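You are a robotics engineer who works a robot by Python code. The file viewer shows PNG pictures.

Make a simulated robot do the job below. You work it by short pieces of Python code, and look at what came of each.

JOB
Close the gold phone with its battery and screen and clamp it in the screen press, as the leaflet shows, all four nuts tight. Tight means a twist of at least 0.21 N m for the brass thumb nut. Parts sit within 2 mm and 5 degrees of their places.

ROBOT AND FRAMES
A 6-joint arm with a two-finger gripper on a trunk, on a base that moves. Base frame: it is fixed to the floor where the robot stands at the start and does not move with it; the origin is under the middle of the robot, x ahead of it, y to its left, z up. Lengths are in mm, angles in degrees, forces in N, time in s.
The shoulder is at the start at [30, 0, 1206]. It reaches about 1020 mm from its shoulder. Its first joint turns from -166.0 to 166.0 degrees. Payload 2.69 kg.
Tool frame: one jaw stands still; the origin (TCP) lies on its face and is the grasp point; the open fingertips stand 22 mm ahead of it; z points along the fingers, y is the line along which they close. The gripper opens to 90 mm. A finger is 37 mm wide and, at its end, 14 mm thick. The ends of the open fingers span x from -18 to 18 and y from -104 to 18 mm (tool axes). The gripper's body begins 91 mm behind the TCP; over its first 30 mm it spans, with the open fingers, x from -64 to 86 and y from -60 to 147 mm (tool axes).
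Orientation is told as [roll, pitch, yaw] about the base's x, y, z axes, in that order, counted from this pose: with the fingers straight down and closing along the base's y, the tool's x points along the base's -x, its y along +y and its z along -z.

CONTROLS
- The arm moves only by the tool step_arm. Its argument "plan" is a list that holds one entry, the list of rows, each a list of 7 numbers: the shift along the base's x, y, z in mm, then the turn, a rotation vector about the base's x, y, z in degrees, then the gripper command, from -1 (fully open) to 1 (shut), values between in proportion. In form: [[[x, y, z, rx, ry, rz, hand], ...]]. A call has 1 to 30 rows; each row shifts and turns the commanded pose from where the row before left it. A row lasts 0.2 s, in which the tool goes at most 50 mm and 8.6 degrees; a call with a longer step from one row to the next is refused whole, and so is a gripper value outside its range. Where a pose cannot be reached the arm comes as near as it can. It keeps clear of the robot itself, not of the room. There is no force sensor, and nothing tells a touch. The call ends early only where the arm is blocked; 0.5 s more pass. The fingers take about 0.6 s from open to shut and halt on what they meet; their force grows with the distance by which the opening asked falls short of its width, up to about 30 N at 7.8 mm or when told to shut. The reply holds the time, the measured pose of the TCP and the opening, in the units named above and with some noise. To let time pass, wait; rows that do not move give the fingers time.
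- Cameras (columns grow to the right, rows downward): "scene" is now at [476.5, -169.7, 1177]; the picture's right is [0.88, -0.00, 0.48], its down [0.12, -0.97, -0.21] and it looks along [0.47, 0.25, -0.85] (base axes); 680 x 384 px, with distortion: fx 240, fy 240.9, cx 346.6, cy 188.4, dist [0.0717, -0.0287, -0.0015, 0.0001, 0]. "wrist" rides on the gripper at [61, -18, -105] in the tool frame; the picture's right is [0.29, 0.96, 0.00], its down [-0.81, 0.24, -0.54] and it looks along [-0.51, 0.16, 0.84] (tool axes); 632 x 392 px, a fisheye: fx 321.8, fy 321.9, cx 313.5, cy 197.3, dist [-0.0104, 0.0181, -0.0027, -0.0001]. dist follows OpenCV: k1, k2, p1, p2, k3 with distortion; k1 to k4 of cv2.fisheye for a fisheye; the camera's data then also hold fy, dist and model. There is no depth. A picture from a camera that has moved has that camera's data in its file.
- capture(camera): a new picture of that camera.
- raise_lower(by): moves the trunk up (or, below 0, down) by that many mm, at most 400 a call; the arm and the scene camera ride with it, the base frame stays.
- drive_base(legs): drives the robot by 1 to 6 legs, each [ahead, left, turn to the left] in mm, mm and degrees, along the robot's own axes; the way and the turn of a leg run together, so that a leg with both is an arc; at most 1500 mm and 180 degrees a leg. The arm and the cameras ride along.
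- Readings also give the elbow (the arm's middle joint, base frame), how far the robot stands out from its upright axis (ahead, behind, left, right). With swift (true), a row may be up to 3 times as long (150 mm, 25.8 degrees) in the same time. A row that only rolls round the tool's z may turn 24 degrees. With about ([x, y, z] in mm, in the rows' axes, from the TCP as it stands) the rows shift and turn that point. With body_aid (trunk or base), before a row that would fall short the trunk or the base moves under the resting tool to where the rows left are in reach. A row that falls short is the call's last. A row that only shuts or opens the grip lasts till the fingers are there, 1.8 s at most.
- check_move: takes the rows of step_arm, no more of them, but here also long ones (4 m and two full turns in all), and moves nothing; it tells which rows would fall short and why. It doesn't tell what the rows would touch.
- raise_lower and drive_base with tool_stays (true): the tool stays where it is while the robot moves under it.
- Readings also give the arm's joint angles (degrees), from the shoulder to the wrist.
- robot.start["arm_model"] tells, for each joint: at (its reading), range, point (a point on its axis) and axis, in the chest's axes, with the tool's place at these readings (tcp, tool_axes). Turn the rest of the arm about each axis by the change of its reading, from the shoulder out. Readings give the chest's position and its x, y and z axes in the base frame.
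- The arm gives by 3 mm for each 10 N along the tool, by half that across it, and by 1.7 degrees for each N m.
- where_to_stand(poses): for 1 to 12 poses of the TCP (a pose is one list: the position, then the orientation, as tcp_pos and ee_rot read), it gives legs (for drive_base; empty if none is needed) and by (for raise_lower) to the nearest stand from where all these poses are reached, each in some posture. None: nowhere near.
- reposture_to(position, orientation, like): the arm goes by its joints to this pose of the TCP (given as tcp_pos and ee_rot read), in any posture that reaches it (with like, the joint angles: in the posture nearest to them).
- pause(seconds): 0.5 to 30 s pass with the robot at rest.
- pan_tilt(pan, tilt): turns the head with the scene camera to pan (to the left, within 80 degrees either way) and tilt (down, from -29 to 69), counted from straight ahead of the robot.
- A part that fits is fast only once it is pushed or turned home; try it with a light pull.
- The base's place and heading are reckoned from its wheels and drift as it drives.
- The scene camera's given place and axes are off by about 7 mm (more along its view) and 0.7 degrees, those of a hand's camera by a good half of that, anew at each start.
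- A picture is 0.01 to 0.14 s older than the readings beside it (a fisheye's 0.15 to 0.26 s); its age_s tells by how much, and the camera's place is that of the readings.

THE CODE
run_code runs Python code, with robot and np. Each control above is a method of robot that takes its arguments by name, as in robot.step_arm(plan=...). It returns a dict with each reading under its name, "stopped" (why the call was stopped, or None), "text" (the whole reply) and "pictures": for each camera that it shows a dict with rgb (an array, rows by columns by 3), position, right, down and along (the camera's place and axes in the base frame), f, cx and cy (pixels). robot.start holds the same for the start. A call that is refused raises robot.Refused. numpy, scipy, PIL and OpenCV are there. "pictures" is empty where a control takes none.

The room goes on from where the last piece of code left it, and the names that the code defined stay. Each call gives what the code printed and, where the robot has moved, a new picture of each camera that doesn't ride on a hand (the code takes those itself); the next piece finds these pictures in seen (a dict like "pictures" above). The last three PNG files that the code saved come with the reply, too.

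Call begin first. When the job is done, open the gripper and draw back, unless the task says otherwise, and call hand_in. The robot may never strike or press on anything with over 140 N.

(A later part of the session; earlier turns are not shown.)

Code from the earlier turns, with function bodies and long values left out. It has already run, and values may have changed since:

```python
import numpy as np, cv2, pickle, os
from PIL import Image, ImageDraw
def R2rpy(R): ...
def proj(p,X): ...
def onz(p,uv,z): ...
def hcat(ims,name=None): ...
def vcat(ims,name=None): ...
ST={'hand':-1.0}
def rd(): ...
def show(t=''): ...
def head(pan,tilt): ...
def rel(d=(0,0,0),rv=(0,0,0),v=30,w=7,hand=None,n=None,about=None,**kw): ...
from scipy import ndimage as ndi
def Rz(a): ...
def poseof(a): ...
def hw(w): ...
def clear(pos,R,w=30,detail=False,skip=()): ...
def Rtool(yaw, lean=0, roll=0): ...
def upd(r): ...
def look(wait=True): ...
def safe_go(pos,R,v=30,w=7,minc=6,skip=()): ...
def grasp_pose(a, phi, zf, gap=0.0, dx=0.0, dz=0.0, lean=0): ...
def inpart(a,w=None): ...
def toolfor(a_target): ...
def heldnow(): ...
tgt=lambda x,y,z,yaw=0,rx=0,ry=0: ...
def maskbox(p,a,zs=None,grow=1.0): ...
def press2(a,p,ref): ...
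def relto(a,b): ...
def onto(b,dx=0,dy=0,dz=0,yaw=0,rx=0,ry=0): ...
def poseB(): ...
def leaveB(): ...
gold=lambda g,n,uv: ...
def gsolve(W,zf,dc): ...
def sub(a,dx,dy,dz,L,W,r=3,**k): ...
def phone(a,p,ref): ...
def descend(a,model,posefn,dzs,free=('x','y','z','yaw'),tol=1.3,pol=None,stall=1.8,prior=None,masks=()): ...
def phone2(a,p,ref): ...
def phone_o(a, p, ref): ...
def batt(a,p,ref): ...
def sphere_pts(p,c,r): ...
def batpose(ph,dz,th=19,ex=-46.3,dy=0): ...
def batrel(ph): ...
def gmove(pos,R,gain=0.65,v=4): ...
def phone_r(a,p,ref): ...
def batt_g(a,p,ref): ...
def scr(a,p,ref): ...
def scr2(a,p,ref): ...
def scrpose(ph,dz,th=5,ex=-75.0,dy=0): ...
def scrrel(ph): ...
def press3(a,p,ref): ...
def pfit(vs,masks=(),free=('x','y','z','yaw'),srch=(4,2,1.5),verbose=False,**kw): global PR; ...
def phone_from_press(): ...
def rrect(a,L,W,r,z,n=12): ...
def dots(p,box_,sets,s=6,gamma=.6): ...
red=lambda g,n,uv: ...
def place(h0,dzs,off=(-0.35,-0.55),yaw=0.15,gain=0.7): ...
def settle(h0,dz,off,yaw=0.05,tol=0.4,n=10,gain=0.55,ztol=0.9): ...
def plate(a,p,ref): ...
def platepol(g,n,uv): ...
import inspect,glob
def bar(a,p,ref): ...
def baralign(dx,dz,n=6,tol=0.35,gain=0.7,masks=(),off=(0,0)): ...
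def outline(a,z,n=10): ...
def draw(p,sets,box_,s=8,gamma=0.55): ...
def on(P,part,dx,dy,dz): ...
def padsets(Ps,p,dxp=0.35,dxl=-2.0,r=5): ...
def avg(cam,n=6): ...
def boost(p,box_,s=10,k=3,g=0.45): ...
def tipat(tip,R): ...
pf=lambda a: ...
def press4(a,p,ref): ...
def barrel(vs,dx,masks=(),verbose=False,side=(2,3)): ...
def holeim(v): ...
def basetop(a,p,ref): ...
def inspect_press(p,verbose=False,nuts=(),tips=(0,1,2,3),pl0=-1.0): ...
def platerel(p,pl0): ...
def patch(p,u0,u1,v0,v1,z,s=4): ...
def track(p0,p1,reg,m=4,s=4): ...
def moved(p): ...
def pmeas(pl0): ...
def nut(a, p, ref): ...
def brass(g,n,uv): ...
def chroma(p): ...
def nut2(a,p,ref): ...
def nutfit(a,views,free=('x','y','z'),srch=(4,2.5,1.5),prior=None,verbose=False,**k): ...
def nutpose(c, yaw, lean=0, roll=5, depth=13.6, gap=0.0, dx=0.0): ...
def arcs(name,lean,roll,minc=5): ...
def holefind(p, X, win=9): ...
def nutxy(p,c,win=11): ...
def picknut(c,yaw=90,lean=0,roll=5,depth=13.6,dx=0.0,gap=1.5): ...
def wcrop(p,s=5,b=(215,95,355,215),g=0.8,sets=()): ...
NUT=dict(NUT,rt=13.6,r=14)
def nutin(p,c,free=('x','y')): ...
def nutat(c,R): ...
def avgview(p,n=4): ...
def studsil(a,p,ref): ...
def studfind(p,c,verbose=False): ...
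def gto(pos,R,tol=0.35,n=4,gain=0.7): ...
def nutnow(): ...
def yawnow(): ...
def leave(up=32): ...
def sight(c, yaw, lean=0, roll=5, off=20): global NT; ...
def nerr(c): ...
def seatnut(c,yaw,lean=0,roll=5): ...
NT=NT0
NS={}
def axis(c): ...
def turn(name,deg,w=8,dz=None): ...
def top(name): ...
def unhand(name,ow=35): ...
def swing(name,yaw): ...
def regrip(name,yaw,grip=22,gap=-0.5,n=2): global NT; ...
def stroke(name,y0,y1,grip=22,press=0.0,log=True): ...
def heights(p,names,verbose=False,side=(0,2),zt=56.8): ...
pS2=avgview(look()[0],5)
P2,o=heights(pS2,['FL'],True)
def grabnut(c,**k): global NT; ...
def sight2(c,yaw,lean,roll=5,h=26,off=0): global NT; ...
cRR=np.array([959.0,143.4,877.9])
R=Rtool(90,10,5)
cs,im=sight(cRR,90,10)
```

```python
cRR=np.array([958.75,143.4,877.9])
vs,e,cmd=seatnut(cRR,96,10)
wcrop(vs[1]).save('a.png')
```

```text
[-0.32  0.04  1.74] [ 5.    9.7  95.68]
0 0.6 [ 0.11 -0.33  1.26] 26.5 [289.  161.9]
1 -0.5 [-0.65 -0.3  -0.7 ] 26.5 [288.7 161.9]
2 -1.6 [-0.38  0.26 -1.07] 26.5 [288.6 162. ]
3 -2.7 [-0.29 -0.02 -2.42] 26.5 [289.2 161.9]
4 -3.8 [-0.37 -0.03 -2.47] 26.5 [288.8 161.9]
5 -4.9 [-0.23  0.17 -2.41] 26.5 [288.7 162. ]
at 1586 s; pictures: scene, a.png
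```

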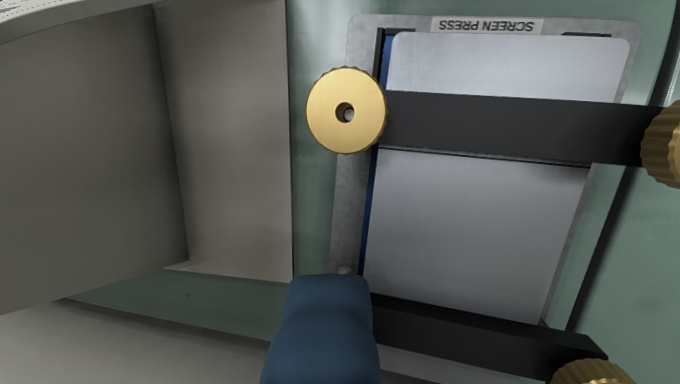

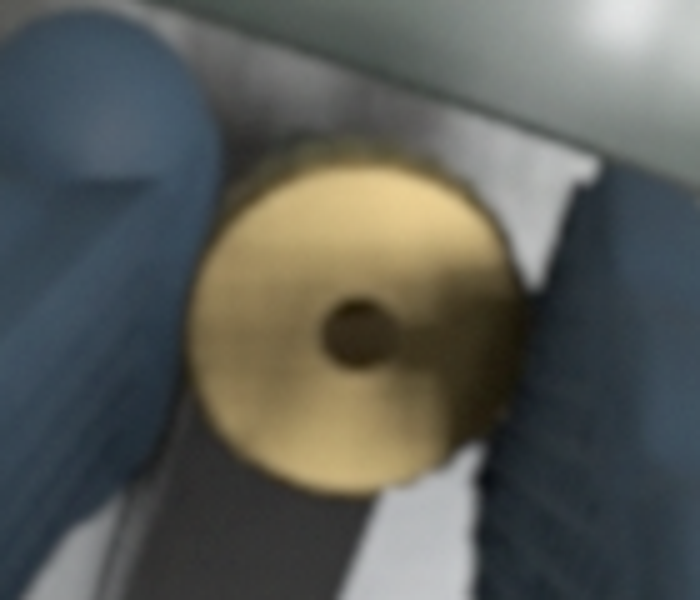

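```python
cRR=cRR+[-0.15,0.05,0]
NS['RR']=dict(c=cRR,z=-2.7,ang=0,lean=16,roll=5,depth=13.4,dx=1.5)
rel([0,0,0.5],n=1)
turn('RR',16,w=4); vs=look(); print(nerr(cRR),ST['w'],ST['rpy'])
rel([0,0,4.0],n=2); vs=look(); print('pull',nerr(cRR),ST['w'],holefind(vs[1],nutnow(),10).round(1))
rel([0,0,-3.0],n=2); vs=look(); print('back',nerr(cRR))
wcrop(vs[1]).save('a.png')
```

```text
[-0.21  0.3  -2.37] 26.5 [ 4.6   9.9  80.18]
pull [-0.24  0.3  -2.37] 26.5 [288.6 163.4]
back [-0.14  0.28 -2.37]
at 1589 s; pictures: scene, a.png
```

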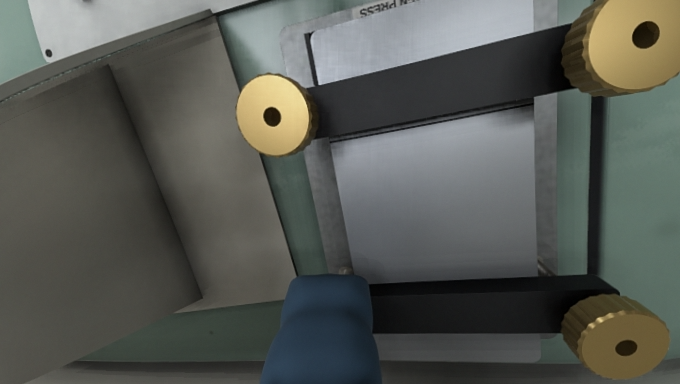

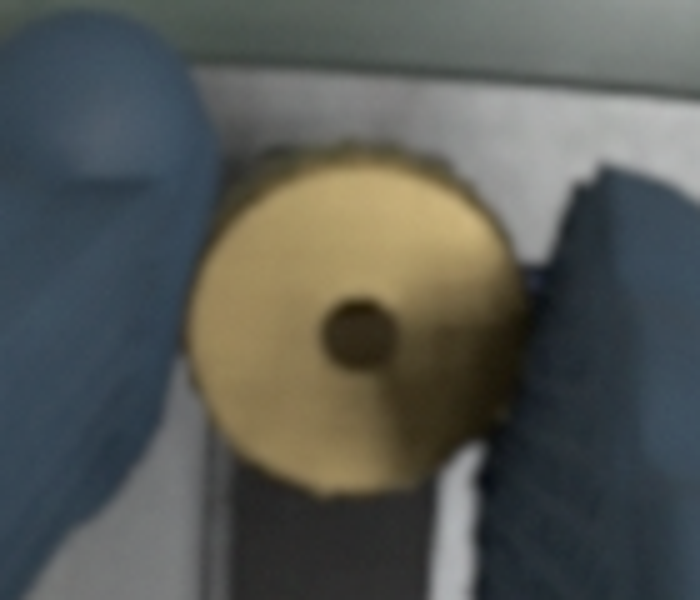

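```python
src='''
def polar(p,c,r,z,n=360):
    t=np.arange(n)*2*np.pi/n; X=np.stack([c[0]+r*np.cos(t),c[1]+r*np.sin(t),z+0*t],1); uv=proj(p,X).astype(np.float32)
    return cv2.remap(p['rgb'].astype(np.float32),uv[None,:,0],uv[None,:,1],cv2.INTER_CUBIC,borderMode=cv2.BORDER_REPLICATE)[0]
'''
open('/workdir/runs/start0/lib13.py','a').write(src); exec(src)
unhand('RR'); 
R=Rtool(90,16,5); pos,R=nutpose(top('RR'),90,16,5,13.4,2.5,1.5); safe_go(pos+[0,0,1.5],R,v=4,w=4,minc=4)
vs=look(); ph=avgview(vs[0],6); pw=avgview(vs[1],6)
rows=[]
for p,name in ((ph,'FR'),(pw,'RR')):
    t=top(name); uv=holefind(p,t,12); cc=onz(p,uv,t[2]).ravel(); print(name,cc.round(1))
    im=np.array([polar(p,cc,r,t[2]-1.0,720) for r in np.arange(11,17,0.1)]); rows.append(Image.fromarray(np.clip(im,0,255).astype(np.uint8)).resize((1440,240)))
    s=np.array([polar(p,cc,r,t[2]-1.0,720).mean(1) for r in (13.4,13.7,14.0)]).mean(0); F=np.abs(np.fft.rfft(s-ndi.gaussian_filter1d(s,15,mode='wrap'))); print(np.argsort(-F[12:50])[:4]+12,np.sort(-F[12:50])[:4].round())
vcat(rows,'a.png'); hcat([boost(ph,(240,50,380,170),5,k=1,g=0.8),wcrop(pw)],'b.png')
```

```text
FR [862.9 142.6 889.4]
[23 22 25 27] [-1401. -1289.  -895.  -744.]
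RR [958.  144.8 890.5]
[20 24 19 16] [-1663. -1573. -1370. -1179.]
at 1592 s; pictures: scene, a.png, b.png
```

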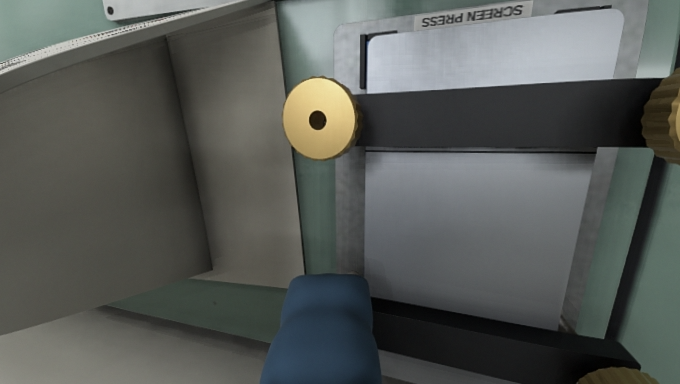

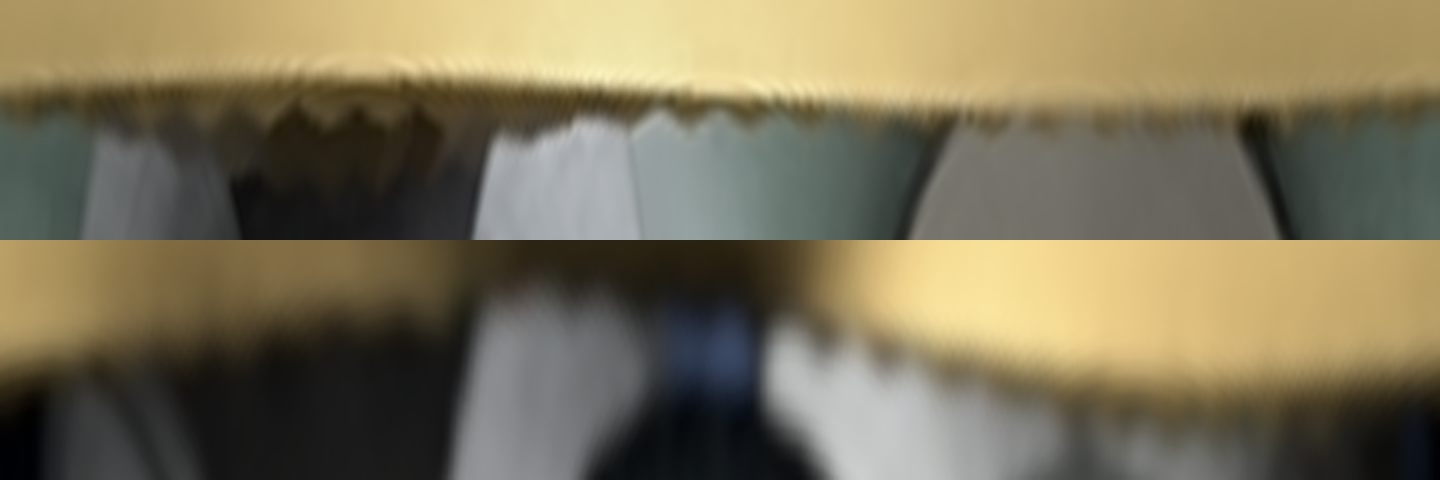

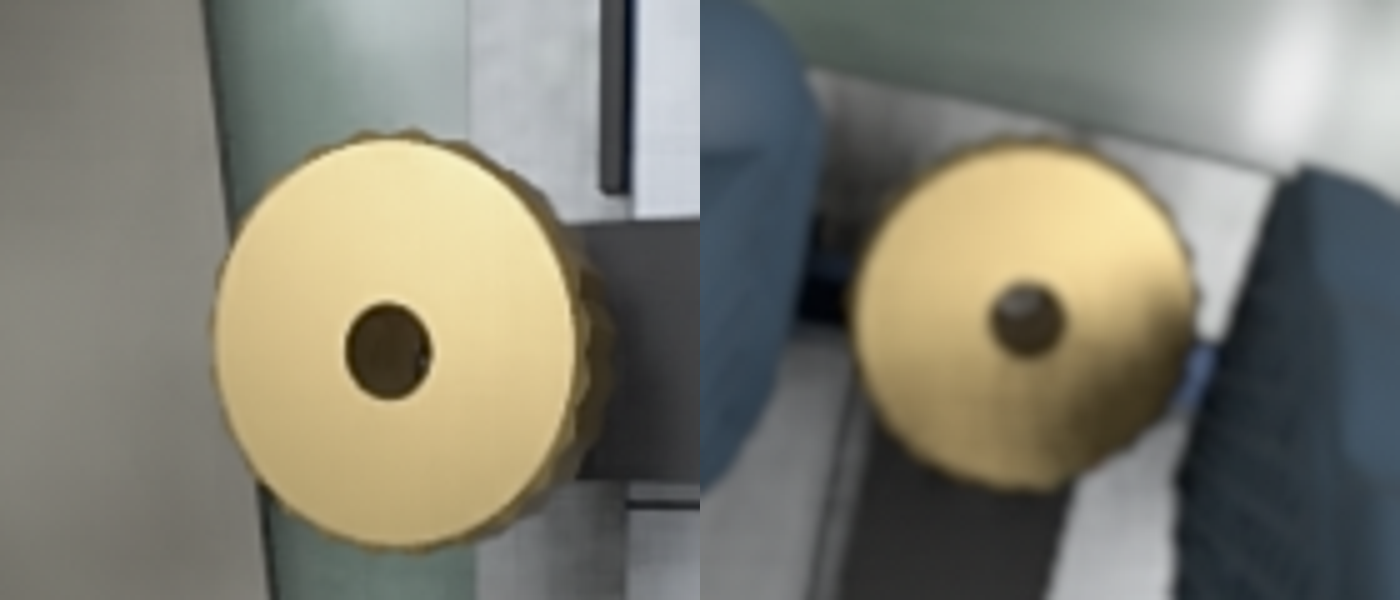

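```python
src='''
def knurl(p,name,sectors=None):
    # phase (degrees, modulo 15) of the teeth on the nut's outline, in the bench frame
    t=top(name); q=dict(p); q['mask']=np.zeros_like(p['mask'])
    a=nutfit(dict(NUT,x=t[0],y=t[1],z=t[2],use='ht'),[q],('x','y'),srch=(4,2.5,1.5)); c=np.array([a['x'],a['y'],t[2]])
    cam=p['position']-c; d=cam[:2]/np.linalg.norm(cam[:2]); n=720; th=np.arange(n)*2*np.pi/n; U=np.cos(th)*d[0]+np.sin(th)*d[1]
    Y=p['Rt'][:2,1]; Y=Y/np.linalg.norm(Y); side=np.abs(np.cos(th)*Y[0]+np.sin(th)*Y[1]); out=[]
    for sel,zs in ((U<-0.2,(-1.0,)),(U>0.2,(-3,-5,-7,-9))):
        wgt=ndi.gaussian_filter1d((sel&(side<0.8)).astype(float),12,mode='wrap'); F=0
        for z in zs:
            g=np.log(np.array([polar(p,c,r,c[2]+z,n) for r in (13.5,13.9)]).mean(0).clip(1)); g=g-ndi.gaussian_filter1d(g,14,axis=0,mode='wrap')
            F=F+(g*(wgt*np.exp(-24j*th))[:,None]).sum(0)/wgt.sum()/len(zs)
        out.append(F)
    return np.array(out),c
def kdiff(A,B):
    # clockwise turn from A to B, modulo 15 degrees, and how well they agree
    z=(B*np.conj(A)).sum(); return round(float(np.degrees(np.angle(z))/24),1),round(float(abs(z)/np.sqrt((abs(A)**2).sum()*(abs(B)**2).sum())),2)
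'''
open('/workdir/runs/start0/lib13.py','a').write(src); exec(src)
prev=None; ims=[]
for i in range(6):
    va,vb=stroke('RR',100,80); Ka=knurl(avgview(vb[1],2),'RR')[0]; 
    if prev is not None: print('   teeth moved',kdiff(prev,Ka),np.abs(Ka).round(3).max(1))
    prev=Ka; ims.append(wcrop(vb[1],s=2.4)); unhand('RR')
hcat(ims[:5],'a.png')
```

```text
Traceback (most recent call last):
  File "code189", line 22, in <module>
    va,vb=stroke('RR',100,80); Ka=knurl(avgview(vb[1],2),'RR')[0];
          ~~~~~~^^^^^^^^^^^^^
TypeError: 'list' object is not callable
at 1592 s; pictures: none, as the robot has not moved
```

```python
import re,ast
lost=[]
for f in sorted(glob.glob('/workdir/runs/start0/lib*.py'),key=lambda s:int((re.findall(r'lib(\d*)\.py',s)[0]) or 1)):
    t=open(f).read()
    for nd in ast.parse(t).body:
        if isinstance(nd,ast.FunctionDef) and not callable(globals().get(nd.name)): lost.append((nd.name,f,ast.get_source_segment(t,nd)))
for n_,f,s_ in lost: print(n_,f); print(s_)
t=open('/workdir/runs/start0/lib.py').read()
for nd in ast.parse(t).body:
    if isinstance(nd,ast.FunctionDef) and nd.name in('rel','rd','delta'): print(ast.get_source_segment(t,nd))
```

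```text
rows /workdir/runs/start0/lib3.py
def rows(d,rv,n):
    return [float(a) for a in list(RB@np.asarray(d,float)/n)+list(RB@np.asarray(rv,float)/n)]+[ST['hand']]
at 1592 s; pictures: none, as the robot has not moved
```

```python
exec(lost[0][2])
t=open('/workdir/runs/start0/lib3.py').read()
for nd in ast.parse(t).body:
    if isinstance(nd,ast.FunctionDef) and nd.name in('rel','rd','delta'): print(ast.get_source_segment(t,nd))
prev=None; ims=[]
for i in range(6):
    va,vb=stroke('RR',100,80); Ka=knurl(avgview(vb[1],2),'RR')[0]; 
    if prev is not None: print('   teeth moved',kdiff(prev,Ka),np.abs(Ka).round(3).max(1))
    prev=Ka; ims.append(wcrop(vb[1],s=2.4)); unhand('RR')
hcat(ims[:5],'a.png')
```

```text
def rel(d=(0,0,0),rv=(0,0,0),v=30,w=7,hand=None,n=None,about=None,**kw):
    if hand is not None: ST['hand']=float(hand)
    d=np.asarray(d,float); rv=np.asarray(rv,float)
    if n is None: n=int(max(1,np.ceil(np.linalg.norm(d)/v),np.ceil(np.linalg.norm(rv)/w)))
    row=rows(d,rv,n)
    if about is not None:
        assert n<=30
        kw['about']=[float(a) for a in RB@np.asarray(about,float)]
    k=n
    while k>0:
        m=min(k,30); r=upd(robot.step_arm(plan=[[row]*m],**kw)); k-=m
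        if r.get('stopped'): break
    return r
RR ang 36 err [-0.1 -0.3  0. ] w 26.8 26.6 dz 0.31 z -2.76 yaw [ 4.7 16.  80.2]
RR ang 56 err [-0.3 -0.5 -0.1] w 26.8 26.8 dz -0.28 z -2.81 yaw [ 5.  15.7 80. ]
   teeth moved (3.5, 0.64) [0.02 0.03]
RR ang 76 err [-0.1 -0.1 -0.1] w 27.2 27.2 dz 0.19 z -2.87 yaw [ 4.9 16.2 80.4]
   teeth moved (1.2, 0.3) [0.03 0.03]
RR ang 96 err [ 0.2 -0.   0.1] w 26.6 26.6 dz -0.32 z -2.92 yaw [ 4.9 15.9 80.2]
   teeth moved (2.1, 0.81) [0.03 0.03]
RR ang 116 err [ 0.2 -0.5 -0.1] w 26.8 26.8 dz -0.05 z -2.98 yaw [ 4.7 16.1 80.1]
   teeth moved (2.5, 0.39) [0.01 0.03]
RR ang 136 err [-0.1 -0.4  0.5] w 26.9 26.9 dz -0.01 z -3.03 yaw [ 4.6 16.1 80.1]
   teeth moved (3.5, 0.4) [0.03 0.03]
at 1640 s; pictures: scene, a.png
```

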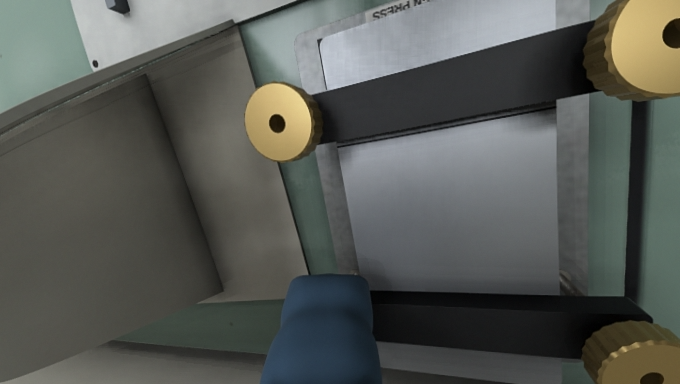

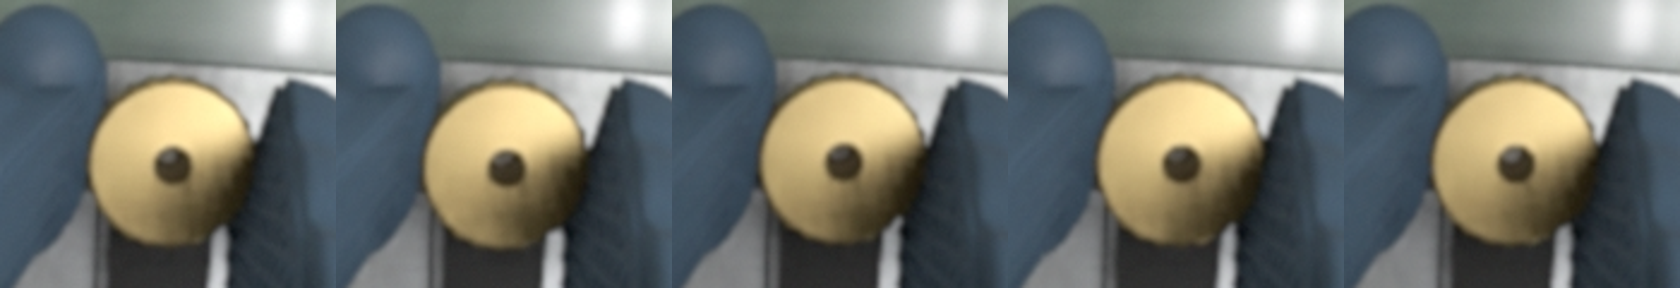

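```python
LOG=[]
for i in range(12):
    va,vb=stroke('RR',100,80); pw=avgview(vb[1],2); LOG.append((NS['RR']['ang'],va[1],pw,top('RR').copy())); unhand('RR')
vcat([hcat([wcrop(l[2],s=4,b=(252,120,324,150)) for l in LOG[k:k+4]]) for k in (0,4,8)],'a.png')
```

```text
RR ang 156 err [-0.3  0.1  0.1] w 26.5 26.5 dz 0.31 z -3.09 yaw [ 5.1 16.1 80.1]
RR ang 176 err [-0.3 -0.1 -0.3] w 26.7 26.7 dz -0.23 z -3.14 yaw [ 4.5 16.2 80.1]
RR ang 196 err [-0.5  0.5  0. ] w 27.1 27.1 dz -0.33 z -3.20 yaw [ 4.6 16.1 80. ]
RR ang 216 err [ 0.1 -0.2 -0.3] w 26.3 26.3 dz -0.19 z -3.26 yaw [ 4.9 15.8 80.2]
RR ang 236 err [-0.4  0.1 -0. ] w 27.2 27.2 dz -0.01 z -3.31 yaw [ 4.6 15.9 80.1]
RR ang 256 err [ 0.1  0.2 -0.3] w 26.7 26.4 dz 0.58 z -3.37 yaw [ 4.7 15.9 79.9]
RR ang 276 err [ 0.  -0.6  0.1] w 26.7 26.7 dz 0.08 z -3.42 yaw [ 5.1 16.2 79.9]
RR ang 296 err [-0.1 -0.2 -0.1] w 27.3 27.3 dz -0.22 z -3.48 yaw [ 4.9 16.1 79.8]
RR ang 316 err [ 0.   0.8 -0. ] w 26.4 26.4 dz 0.56 z -3.53 yaw [ 4.6 15.9 80.1]
RR ang 336 err [-0.2 -0.3 -0.1] w 26.8 26.8 dz 0.14 z -3.59 yaw [ 4.8 15.9 80.5]
RR ang 356 err [-0.2 -0.   0. ] w 27.3 27.3 dz 0.14 z -3.64 yaw [ 4.9 16.3 80. ]
RR ang 376 err [ 0.2 -0.1 -0.3] w 26.4 26.4 dz -0.12 z -3.70 yaw [ 5.2 16.3 80.4]
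at 1735 s; pictures: scene, a.png
```

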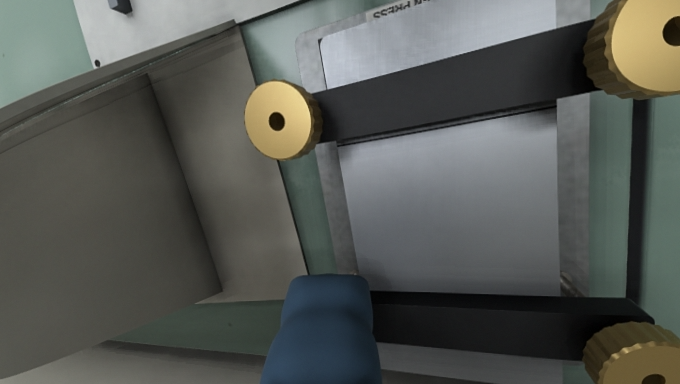

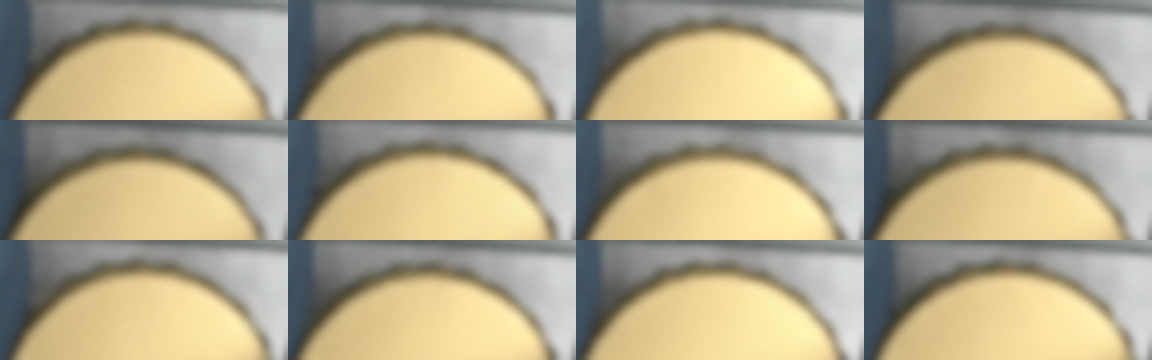

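```python
def outRR():
    R=Rtool(90,16,5); pos,_=nutpose(top('RR'),90,16,5,13.4,2.5,1.5); safe_go(pos+[0,0,2],R,v=4,w=5,minc=4)
    safe_go(ST['pos']+[0,0,17],R,v=5,minc=4); safe_go(ST['pos']+[0,50,3],R,v=12,minc=4); safe_go([935,225,935],Rtool(90,0,5),v=12,minc=4)
def inRR():
    R=Rtool(90,16,5); pos,_=nutpose(top('RR'),90,16,5,13.4,2.5,1.5)
    safe_go([935,225,935],Rtool(90,0,5),v=15,minc=4); safe_go(pos+[0,50,22],R,v=12,minc=4); safe_go(pos+[0,0,19],R,v=10,minc=4); safe_go(pos+[0,0,2],R,v=5,minc=4)
def over(name,yaw):
    s=NS[name]; pos,R=nutpose(top(name),yaw,s['lean'],s['roll'],s['depth'],2.5,s.get('dx',0))
    safe_go(pos+[0,0,32],R,v=15,minc=4); safe_go(pos+[0,0,2],R,v=6,minc=4)
outRR(); over('FL',125)
NS['FL']['z']=-4.0; NS['FL']['depth']=13.2
va,err=regrip('FL',125,grip=24.5); print(err,ST['w'])
def steps(name,n,deg,w=8):
    ims=[]; y0=np.mean([rd() and yawnow() for i in range(2)]); cmd=y0
    for i in range(n):
        turn(name,deg,w=w,dz=NS[name].get('dzs',-deg/360)); cmd-=deg; vs=look(); ims.append(wcrop(vs[1],s=2.4))
        print(name,NS[name]['ang'],'lag %.2f'%(yawnow()-cmd),'w',ST['w'],nerr(NS[name]['c']),ST['rpy'].round(1))
    return ims
ims=steps('FL',5,50)
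hcat(ims,'a.png')
```

```text
[ 0.16 -0.35  0.67] 26.8
FL 300 lag 0.50 w 26.8 [ 0.32  0.32 -4.19] [ 5.   0.1 75.2]
FL 350 lag 0.20 w 26.8 [ 0.57  0.23 -4.19] [ 4.5  0.  24.9]
FL 400 lag 0.10 w 26.7 [-0.24  0.31 -4.86] [  4.9   0.1 -25.2]
FL 450 lag 0.40 w 26.7 [-0.11 -0.62 -4.93] [  4.7  -0.1 -74.9]
FL 500 lag 0.10 w 26.7 [ 0.01 -0.07 -5.47] [   4.8   -0.4 -125.2]
at 1758 s; pictures: scene, a.png
```

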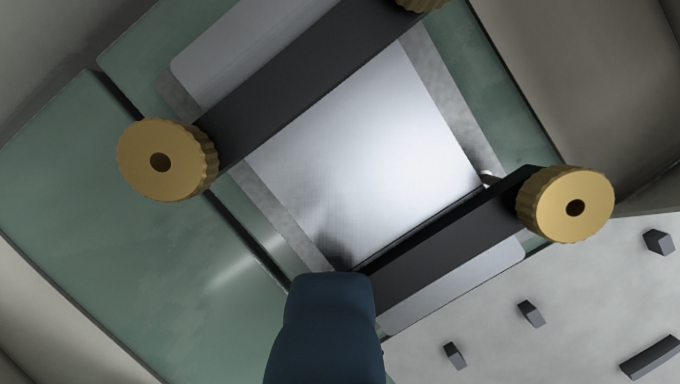

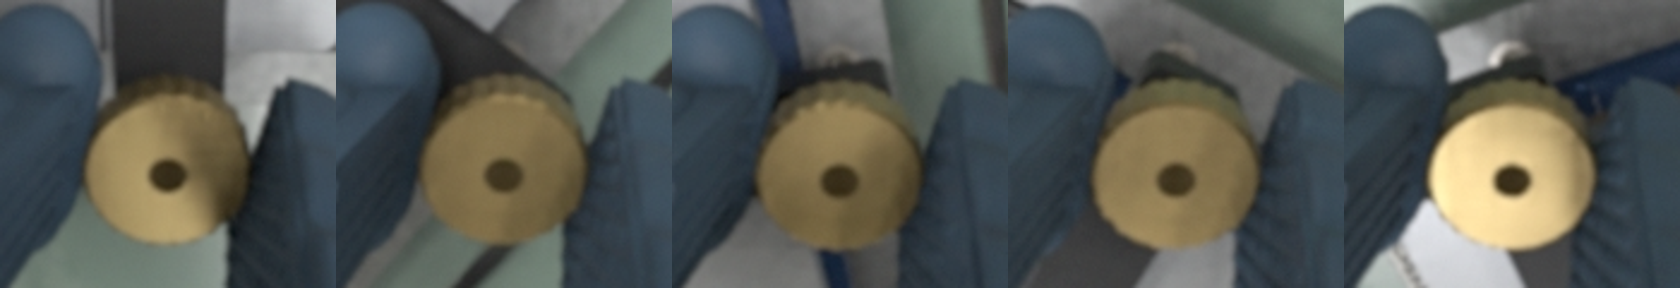

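```python
NS['FL']['z']=-4.7
unhand('FL'); swing('FL',0); swing('FL',125); va,err=regrip('FL',125,grip=24); print(err,ST['w'])
def steps(name,n,deg,w=8,stop=None):
    ims=[]; y0=np.mean([rd() and yawnow() for i in range(2)]); cmd=y0; w0=ST['w']
    for i in range(n):
        turn(name,deg,w=w,dz=NS[name].get('dzs',-1/360)*deg); cmd-=deg; vs=look(); ims.append(wcrop(vs[1],s=2.4))
        lag=yawnow()-cmd; print(name,NS[name]['ang'],'lag %.2f'%lag,'w',ST['w'],nerr(NS[name]['c']),ST['rpy'].round(1),holefind(vs[1],nutnow(),10).round(1))
        if stop and (lag>stop or abs(ST['w']-w0)>0.45): print('resistance'); break
    return ims
ims=steps('FL',10,25,stop=0.75)
vcat([hcat(ims[k:k+5]) for k in range(0,len(ims),5)],'a.png')
```

```text
[-0.05 -0.27  0.19] 27.0
FL 525 lag -0.00 w 27.0 [-0.05 -0.06 -4.69] [  5.    0.1 100. ] [285.1 167.6]
FL 550 lag 0.20 w 27.0 [ 0.42  0.3  -5.08] [ 5.   0.1 75.2] [286.5 166.4]
FL 575 lag -0.20 w 26.8 [ 0.96  0.82 -4.8 ] [ 4.6  0.2 49.8] [286.3 165.4]
FL 600 lag -0.20 w 26.8 [ 1.79  0.05 -4.65] [ 4.6  0.  24.8] [286.3 165.2]
FL 625 lag 0.10 w 26.8 [ 1.66 -0.42 -5.01] [ 4.6 -0.4  0.1] [286.3 165.7]
FL 650 lag 0.20 w 26.8 [ 0.87 -0.6  -5.02] [  4.7   0.1 -24.8] [286.5 166.4]
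FL 675 lag -0.20 w 26.8 [ 0.6  -0.9  -5.35] [  4.5  -0.2 -50.2] [286.2 165.9]
FL 700 lag -0.10 w 26.8 [ 0.38 -0.91 -5.1 ] [  4.6  -0.1 -75.1] [286.1 165.6]
FL 725 lag -0.10 w 26.8 [-0.29 -1.18 -5.21] [   4.8   -0.2 -100.1] [286.4 165.5]
FL 750 lag -0.20 w 26.8 [-0.5  -0.02 -5.43] [   4.7    0.3 -125.2] [286.3 165.4]
at 1786 s; pictures: scene, a.png
```

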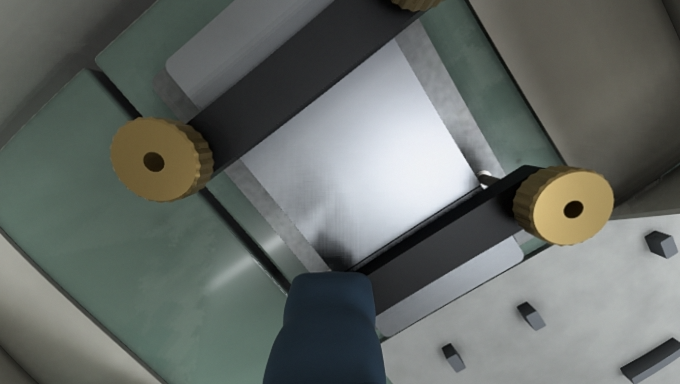

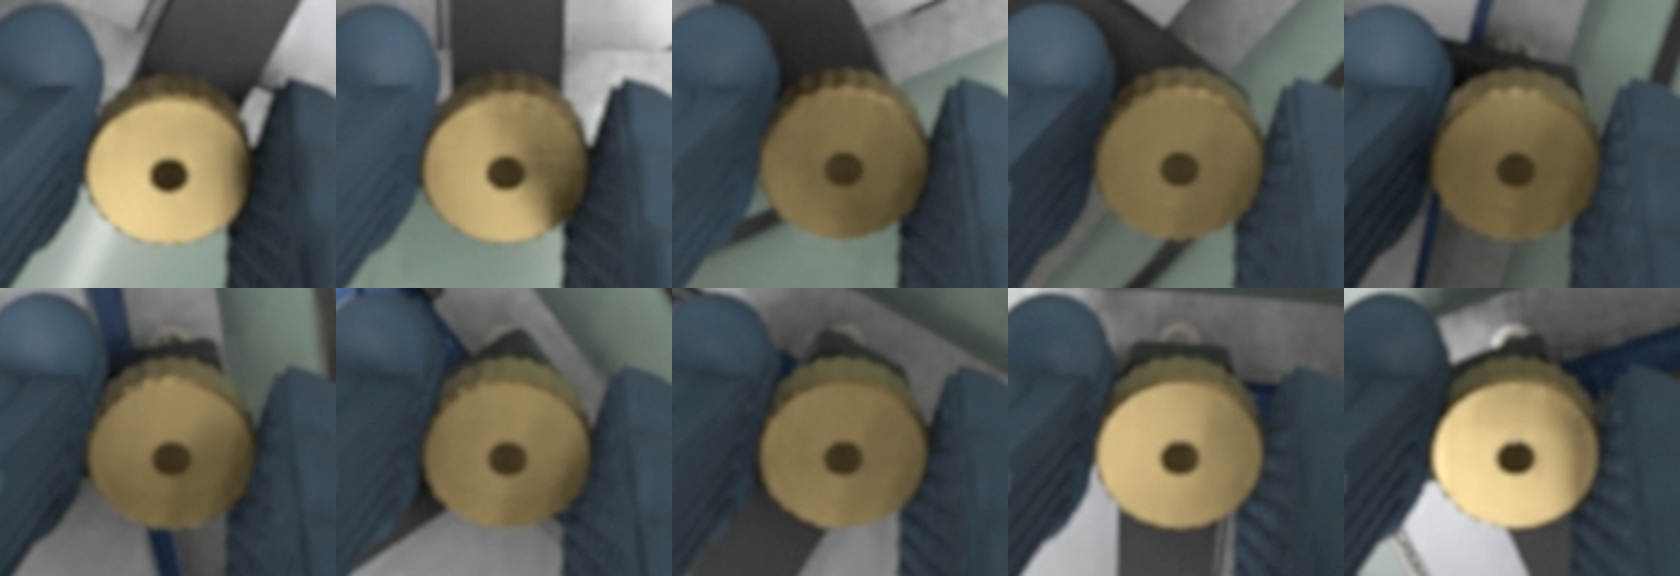

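```python
NS['FL']['z']=-5.3
unhand('FL'); rel([0,0,35],v=8); rel(hand=hw(6),n=2)
safe_go([830,265,935],Rtool(-60)); safe_go([815,284,925],Rtool(0)); head(0,30); safe_go([815,284,868],Rtool(0),v=10,minc=4)
pS3=avgview(look()[0],5); P3,o=heights(pS3,['FL'],True); print(o)
hcat([boost(pS2,(400,260,520,384),6,k=1,g=0.6),boost(pS3,(400,260,520,384),6,k=1,g=0.6)],'a.png')
```

```text
{'x': 911.52, 'y': 195.53, 'z': 832.39, 'yaw': 0.14, 'rx': 0.07, 'ry': 0.08} n [54] med 0.20 in 0.94 
{'FL': (np.float64(-5.6), [0.2, -0.1])}
at 1798 s; pictures: scene, a.png
```

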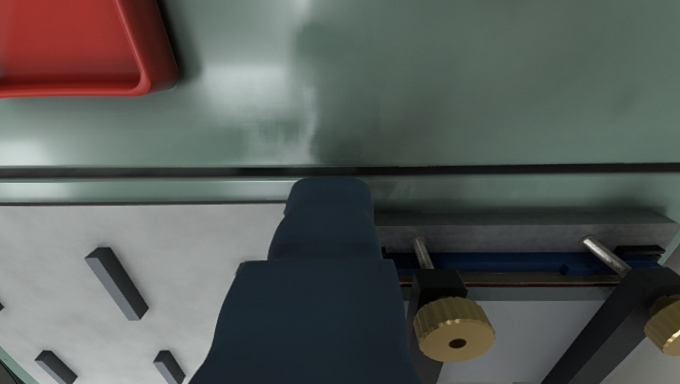

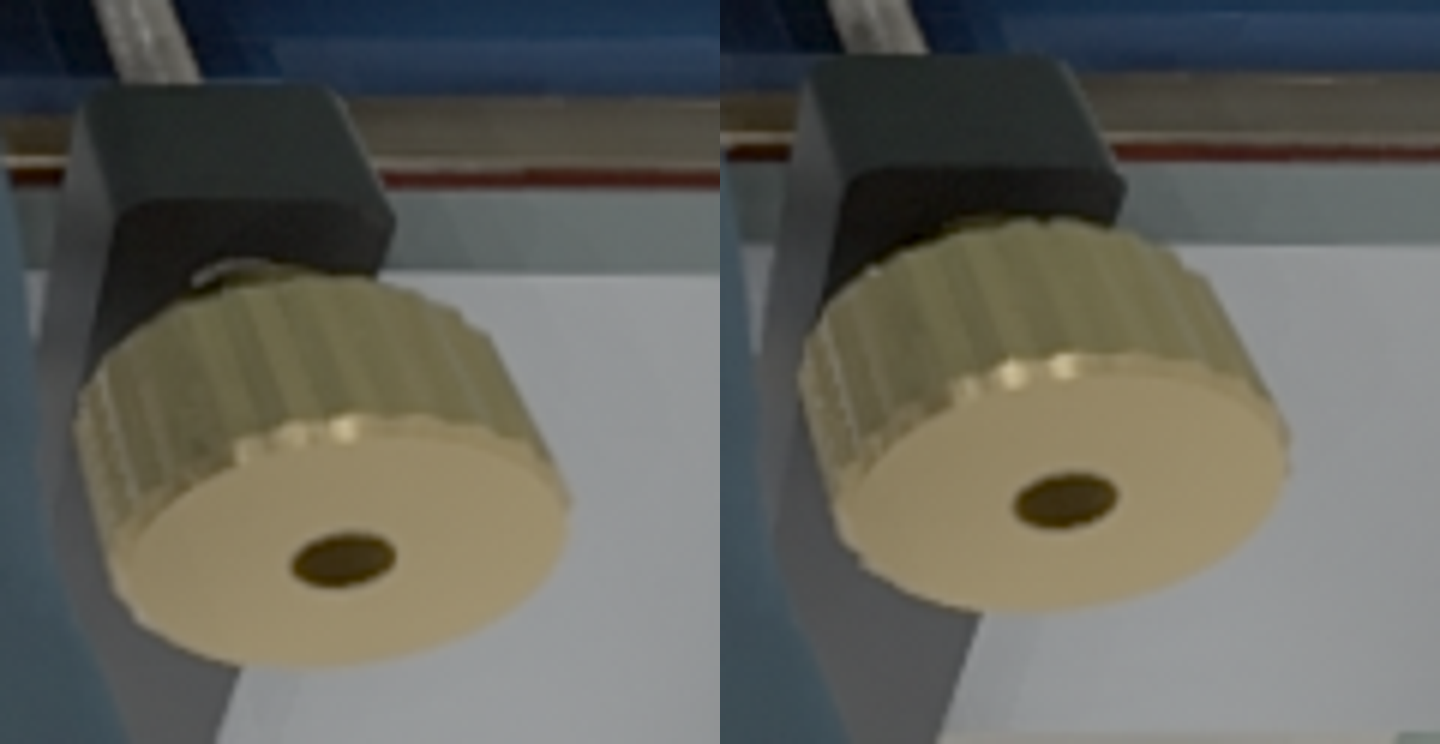

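```python
def turn(name,deg,w=8,dz=None):
    s=NS[name]; rel([0,0,-deg/360 if dz is None else dz],[0,0,-deg],w=w,about=ST['R']@NT); s['ang']+=deg
safe_go([815,284,925],Rtool(0),v=15); head(0,18); rel(hand=hw(35),n=2); safe_go([845,255,935],Rtool(100))
NS['FL']['z']=-5.3; NS['FL']['depth']=13.0
over('FL',125); va,err=regrip('FL',125,grip=23.5); print(err,ST['w'])
ims=steps('FL',12,20,stop=0.7)
vcat([hcat(ims[k:k+4]) for k in range(0,len(ims),4)],'a.png')
```

```text
[-0.23  0.19 -0.2 ] 27.3
FL 770 lag 0.10 w 27.3 [ 0.16  0.26 -5.6 ] [  5.1  -0.1 105. ] [284.9 167.8]
FL 790 lag 0.20 w 27.3 [ 0.55  0.33 -5.79] [ 5.1  0.1 85.1] [284.8 167.7]
FL 810 lag 0.30 w 27.3 [ 0.39  0.4  -5.49] [ 5.   0.2 65.2] [285.6 167.9]
FL 830 lag 0.10 w 27.3 [ 0.33  0.11 -5.9 ] [ 5.   0.1 45. ] [285.3 168.3]
FL 850 lag -0.00 w 27.3 [ 0.54 -0.34 -5.59] [ 4.7  0.2 24.9] [285.  168.2]
FL 870 lag 0.10 w 26.8 [-0.18 -0.31 -5.61] [4.9 0.3 5. ] [284.7 169. ]
resistance
at 1820 s; pictures: scene, a.png
```

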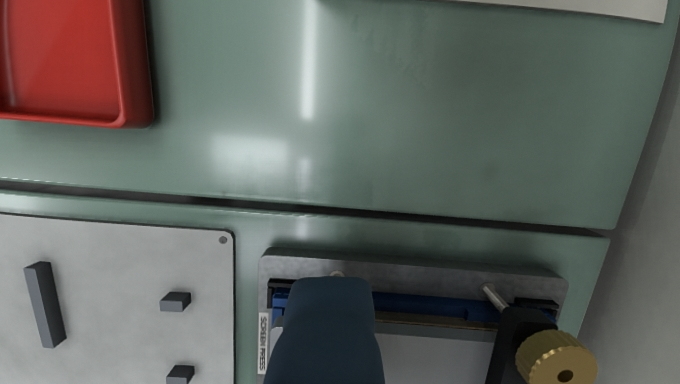

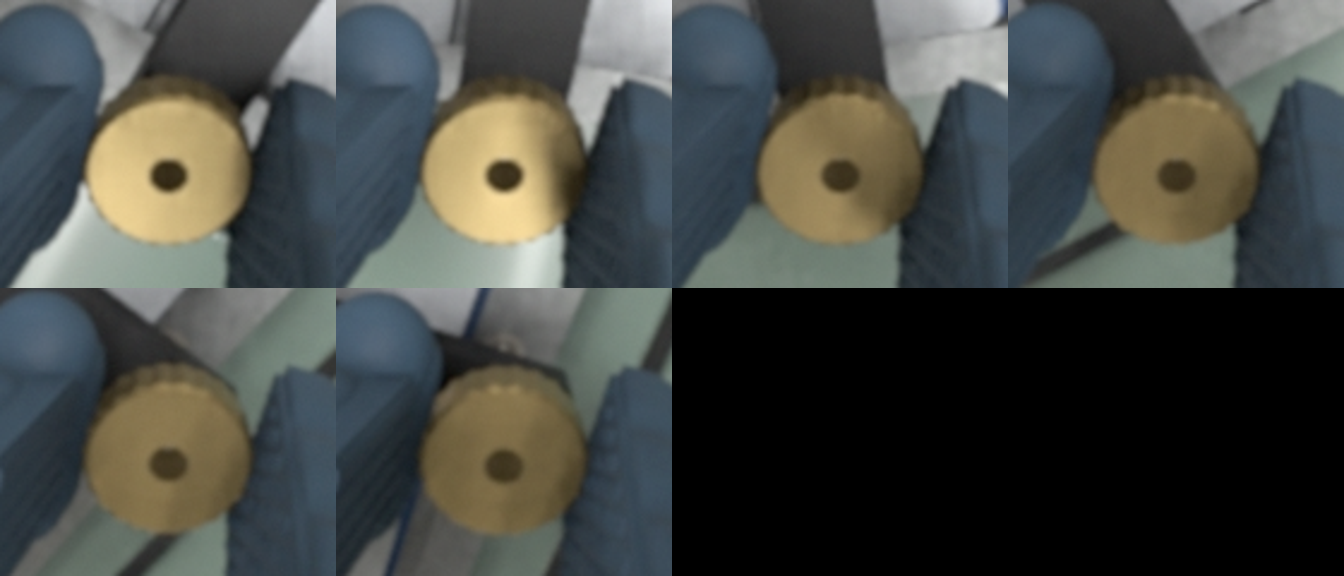

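```python
ims=steps('FL',8,10)
vcat([hcat(ims[k:k+4]) for k in range(0,len(ims),4)],'a.png')
```

```text
FL 880 lag -0.10 w 26.8 [-0.79 -0.44 -5.67] [ 4.6  0.  -5. ] [284.7 169.3]
FL 890 lag -0.10 w 26.8 [-0.33 -0.35 -5.66] [  4.7   0.  -15. ] [284.8 169.9]
FL 900 lag -0.30 w 26.8 [-1.06 -0.29 -5.71] [  4.9   0.2 -25.2] [284.7 170.3]
FL 910 lag -0.10 w 26.8 [-0.45 -0.16 -5.61] [  4.8   0.3 -35. ] [285.  170.7]
FL 920 lag -0.10 w 26.3 [-0.79  0.06 -5.53] [  4.5   0.1 -45. ] [284.9 170. ]
FL 930 lag -0.30 w 26.3 [-0.48  0.04 -5.2 ] [  4.7   0.1 -55.2] [285.  169.7]
FL 940 lag -0.00 w 26.3 [-0.34 -0.49 -5.51] [  4.4   0.2 -64.9] [284.9 169.6]
FL 950 lag -0.10 w 26.3 [-0.32  0.57 -5.54] [  4.7   0.1 -75. ] [285.  169.4]
at 1829 s; pictures: scene, a.png
```

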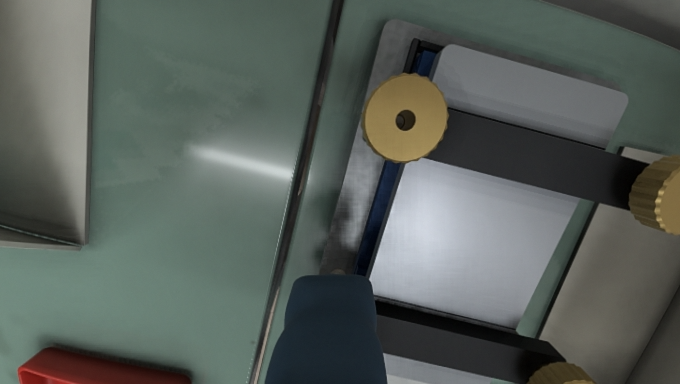

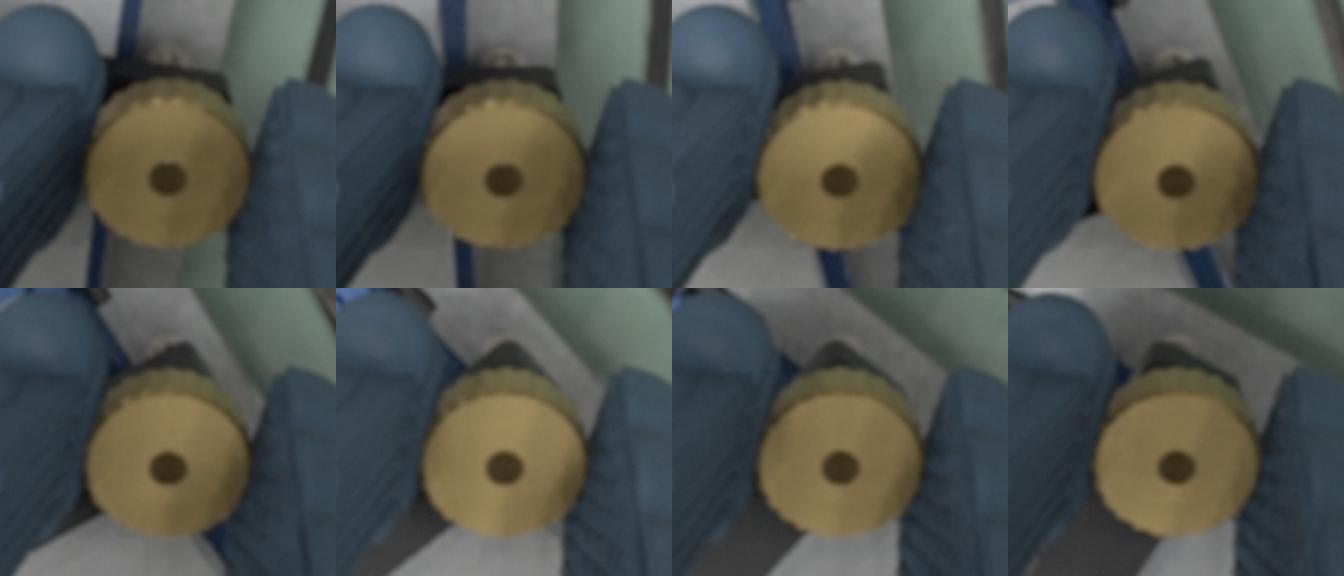

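```python
def strip(p,name,zs=np.arange(-0.5,-11,-0.25),half=60):
    # the near side of the knurl, unrolled against the hand's heading
    t=top(name); q=dict(p); q['mask']=np.zeros_like(p['mask'])
    a=nutfit(dict(NUT,x=t[0],y=t[1],z=t[2],use='ht'),[q],('x','y'),srch=(4,2.5,1.5)); c=np.array([a['x'],a['y'],t[2]])
    yaw=R2rpy(p['Rt'])[2]; th=np.radians(yaw+180+np.arange(-half,half,0.5))
    out=[]
    for z in zs:
        uv=proj(p,np.stack([c[0]+13.7*np.cos(th),c[1]+13.7*np.sin(th),c[2]+z+0*th],1)).astype(np.float32)
        out.append(cv2.remap(p['rgb'].astype(np.float32),uv[None,:,0],uv[None,:,1],cv2.INTER_CUBIC,borderMode=cv2.BORDER_REPLICATE)[0])
    return np.array(out)
def stripim(S):
    g=np.log(S.mean(2)+3); g=g-ndi.gaussian_filter1d(g,15,axis=1); return Image.fromarray(np.clip(128+g*700,0,255).astype(np.uint8)).convert('RGB').resize((960,110))
SS=[strip(avgview(look()[1],3),'FL')]; y0=yawnow()
for i in range(5):
    turn('FL',5); p=avgview(look()[1],3); SS.append(strip(p,'FL')); print(NS['FL']['ang'],'lag %.2f'%(yawnow()-y0+5*(i+1)),ST['w'])
vcat([stripim(S) for S in SS],'a.png')
```

```text
955 lag -0.10 26.3
960 lag -0.30 26.3
965 lag 0.00 26.3
970 lag -0.10 26.3
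975 lag 0.00 26.3
at 1833 s; pictures: scene, a.png
```

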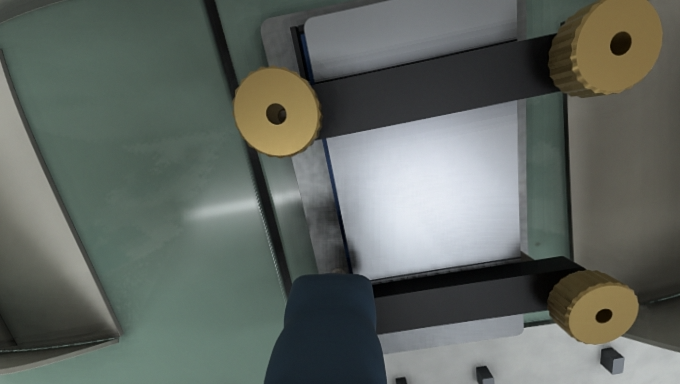

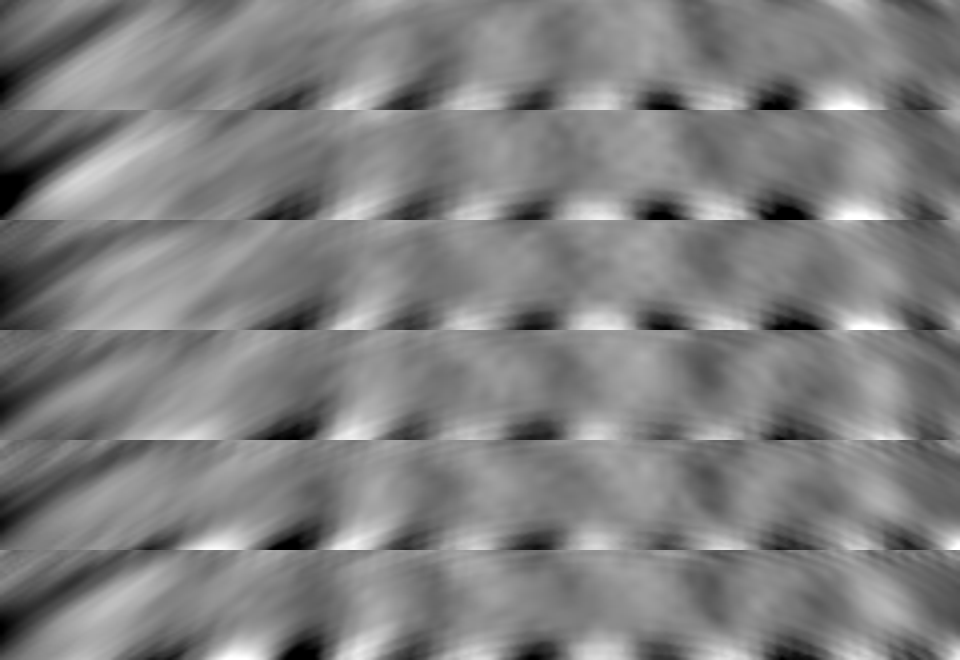

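```python
NS['FL']['z']=-5.8
unhand('FL'); rel([0,0,35],v=8); rel(hand=hw(6),n=2)
safe_go([830,265,935],Rtool(-50)); safe_go([815,284,925],Rtool(0)); head(0,30); safe_go([815,284,868],Rtool(0),v=10,minc=4)
pS4=avgview(look()[0],5); P4,o=heights(pS4,['FL'],True); print(o)
def regd(p,P,b=(395,235,525,375),s=5.5):
    # redraw as the reference picture pS2 would see the plane through the bar's end
    return boost(p,b,int(s),k=1,g=0.55)
def vplane(p,P,y,u0,u1,z0,z1,s=10):
    c,R=poseof(P); U,Z=np.meshgrid(np.arange(u0,u1,1/s),np.arange(z1,z0,-1/s)); X=np.stack([U.ravel(),y+0*U.ravel(),Z.ravel()],1)@R.T+c; uv=proj(p,X).astype(np.float32)
    im=cv2.remap(p['rgb'].astype(np.float32),uv[:,0].reshape(U.shape),uv[:,1].reshape(U.shape),cv2.INTER_CUBIC); im=Image.fromarray((255*(np.clip(im,0,255)/255)**0.5).astype(np.uint8)); d=ImageDraw.Draw(im)
    for z in range(int(np.ceil(z0/5))*5,int(z1),5): d.line([0,(z1-z)*s,14,(z1-z)*s],fill=(255,0,255)); d.text((16,(z1-z)*s-5),str(z),fill=(255,255,0))
    return im
hcat([vplane(p,P,63,-70,-22,15,70,11) for p,P in ((pS2,P2),(pS3,P3),(pS4,P4))],'a.png')
```

```text
{'x': 911.77, 'y': 195.37, 'z': 832.66, 'yaw': 0.11, 'rx': 0.01, 'ry': -0.06} n [51] med 0.16 in 0.96 
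{'FL': (np.float64(-6.17), [0.4, -0.1])}
at 1845 s; pictures: scene, a.png
```

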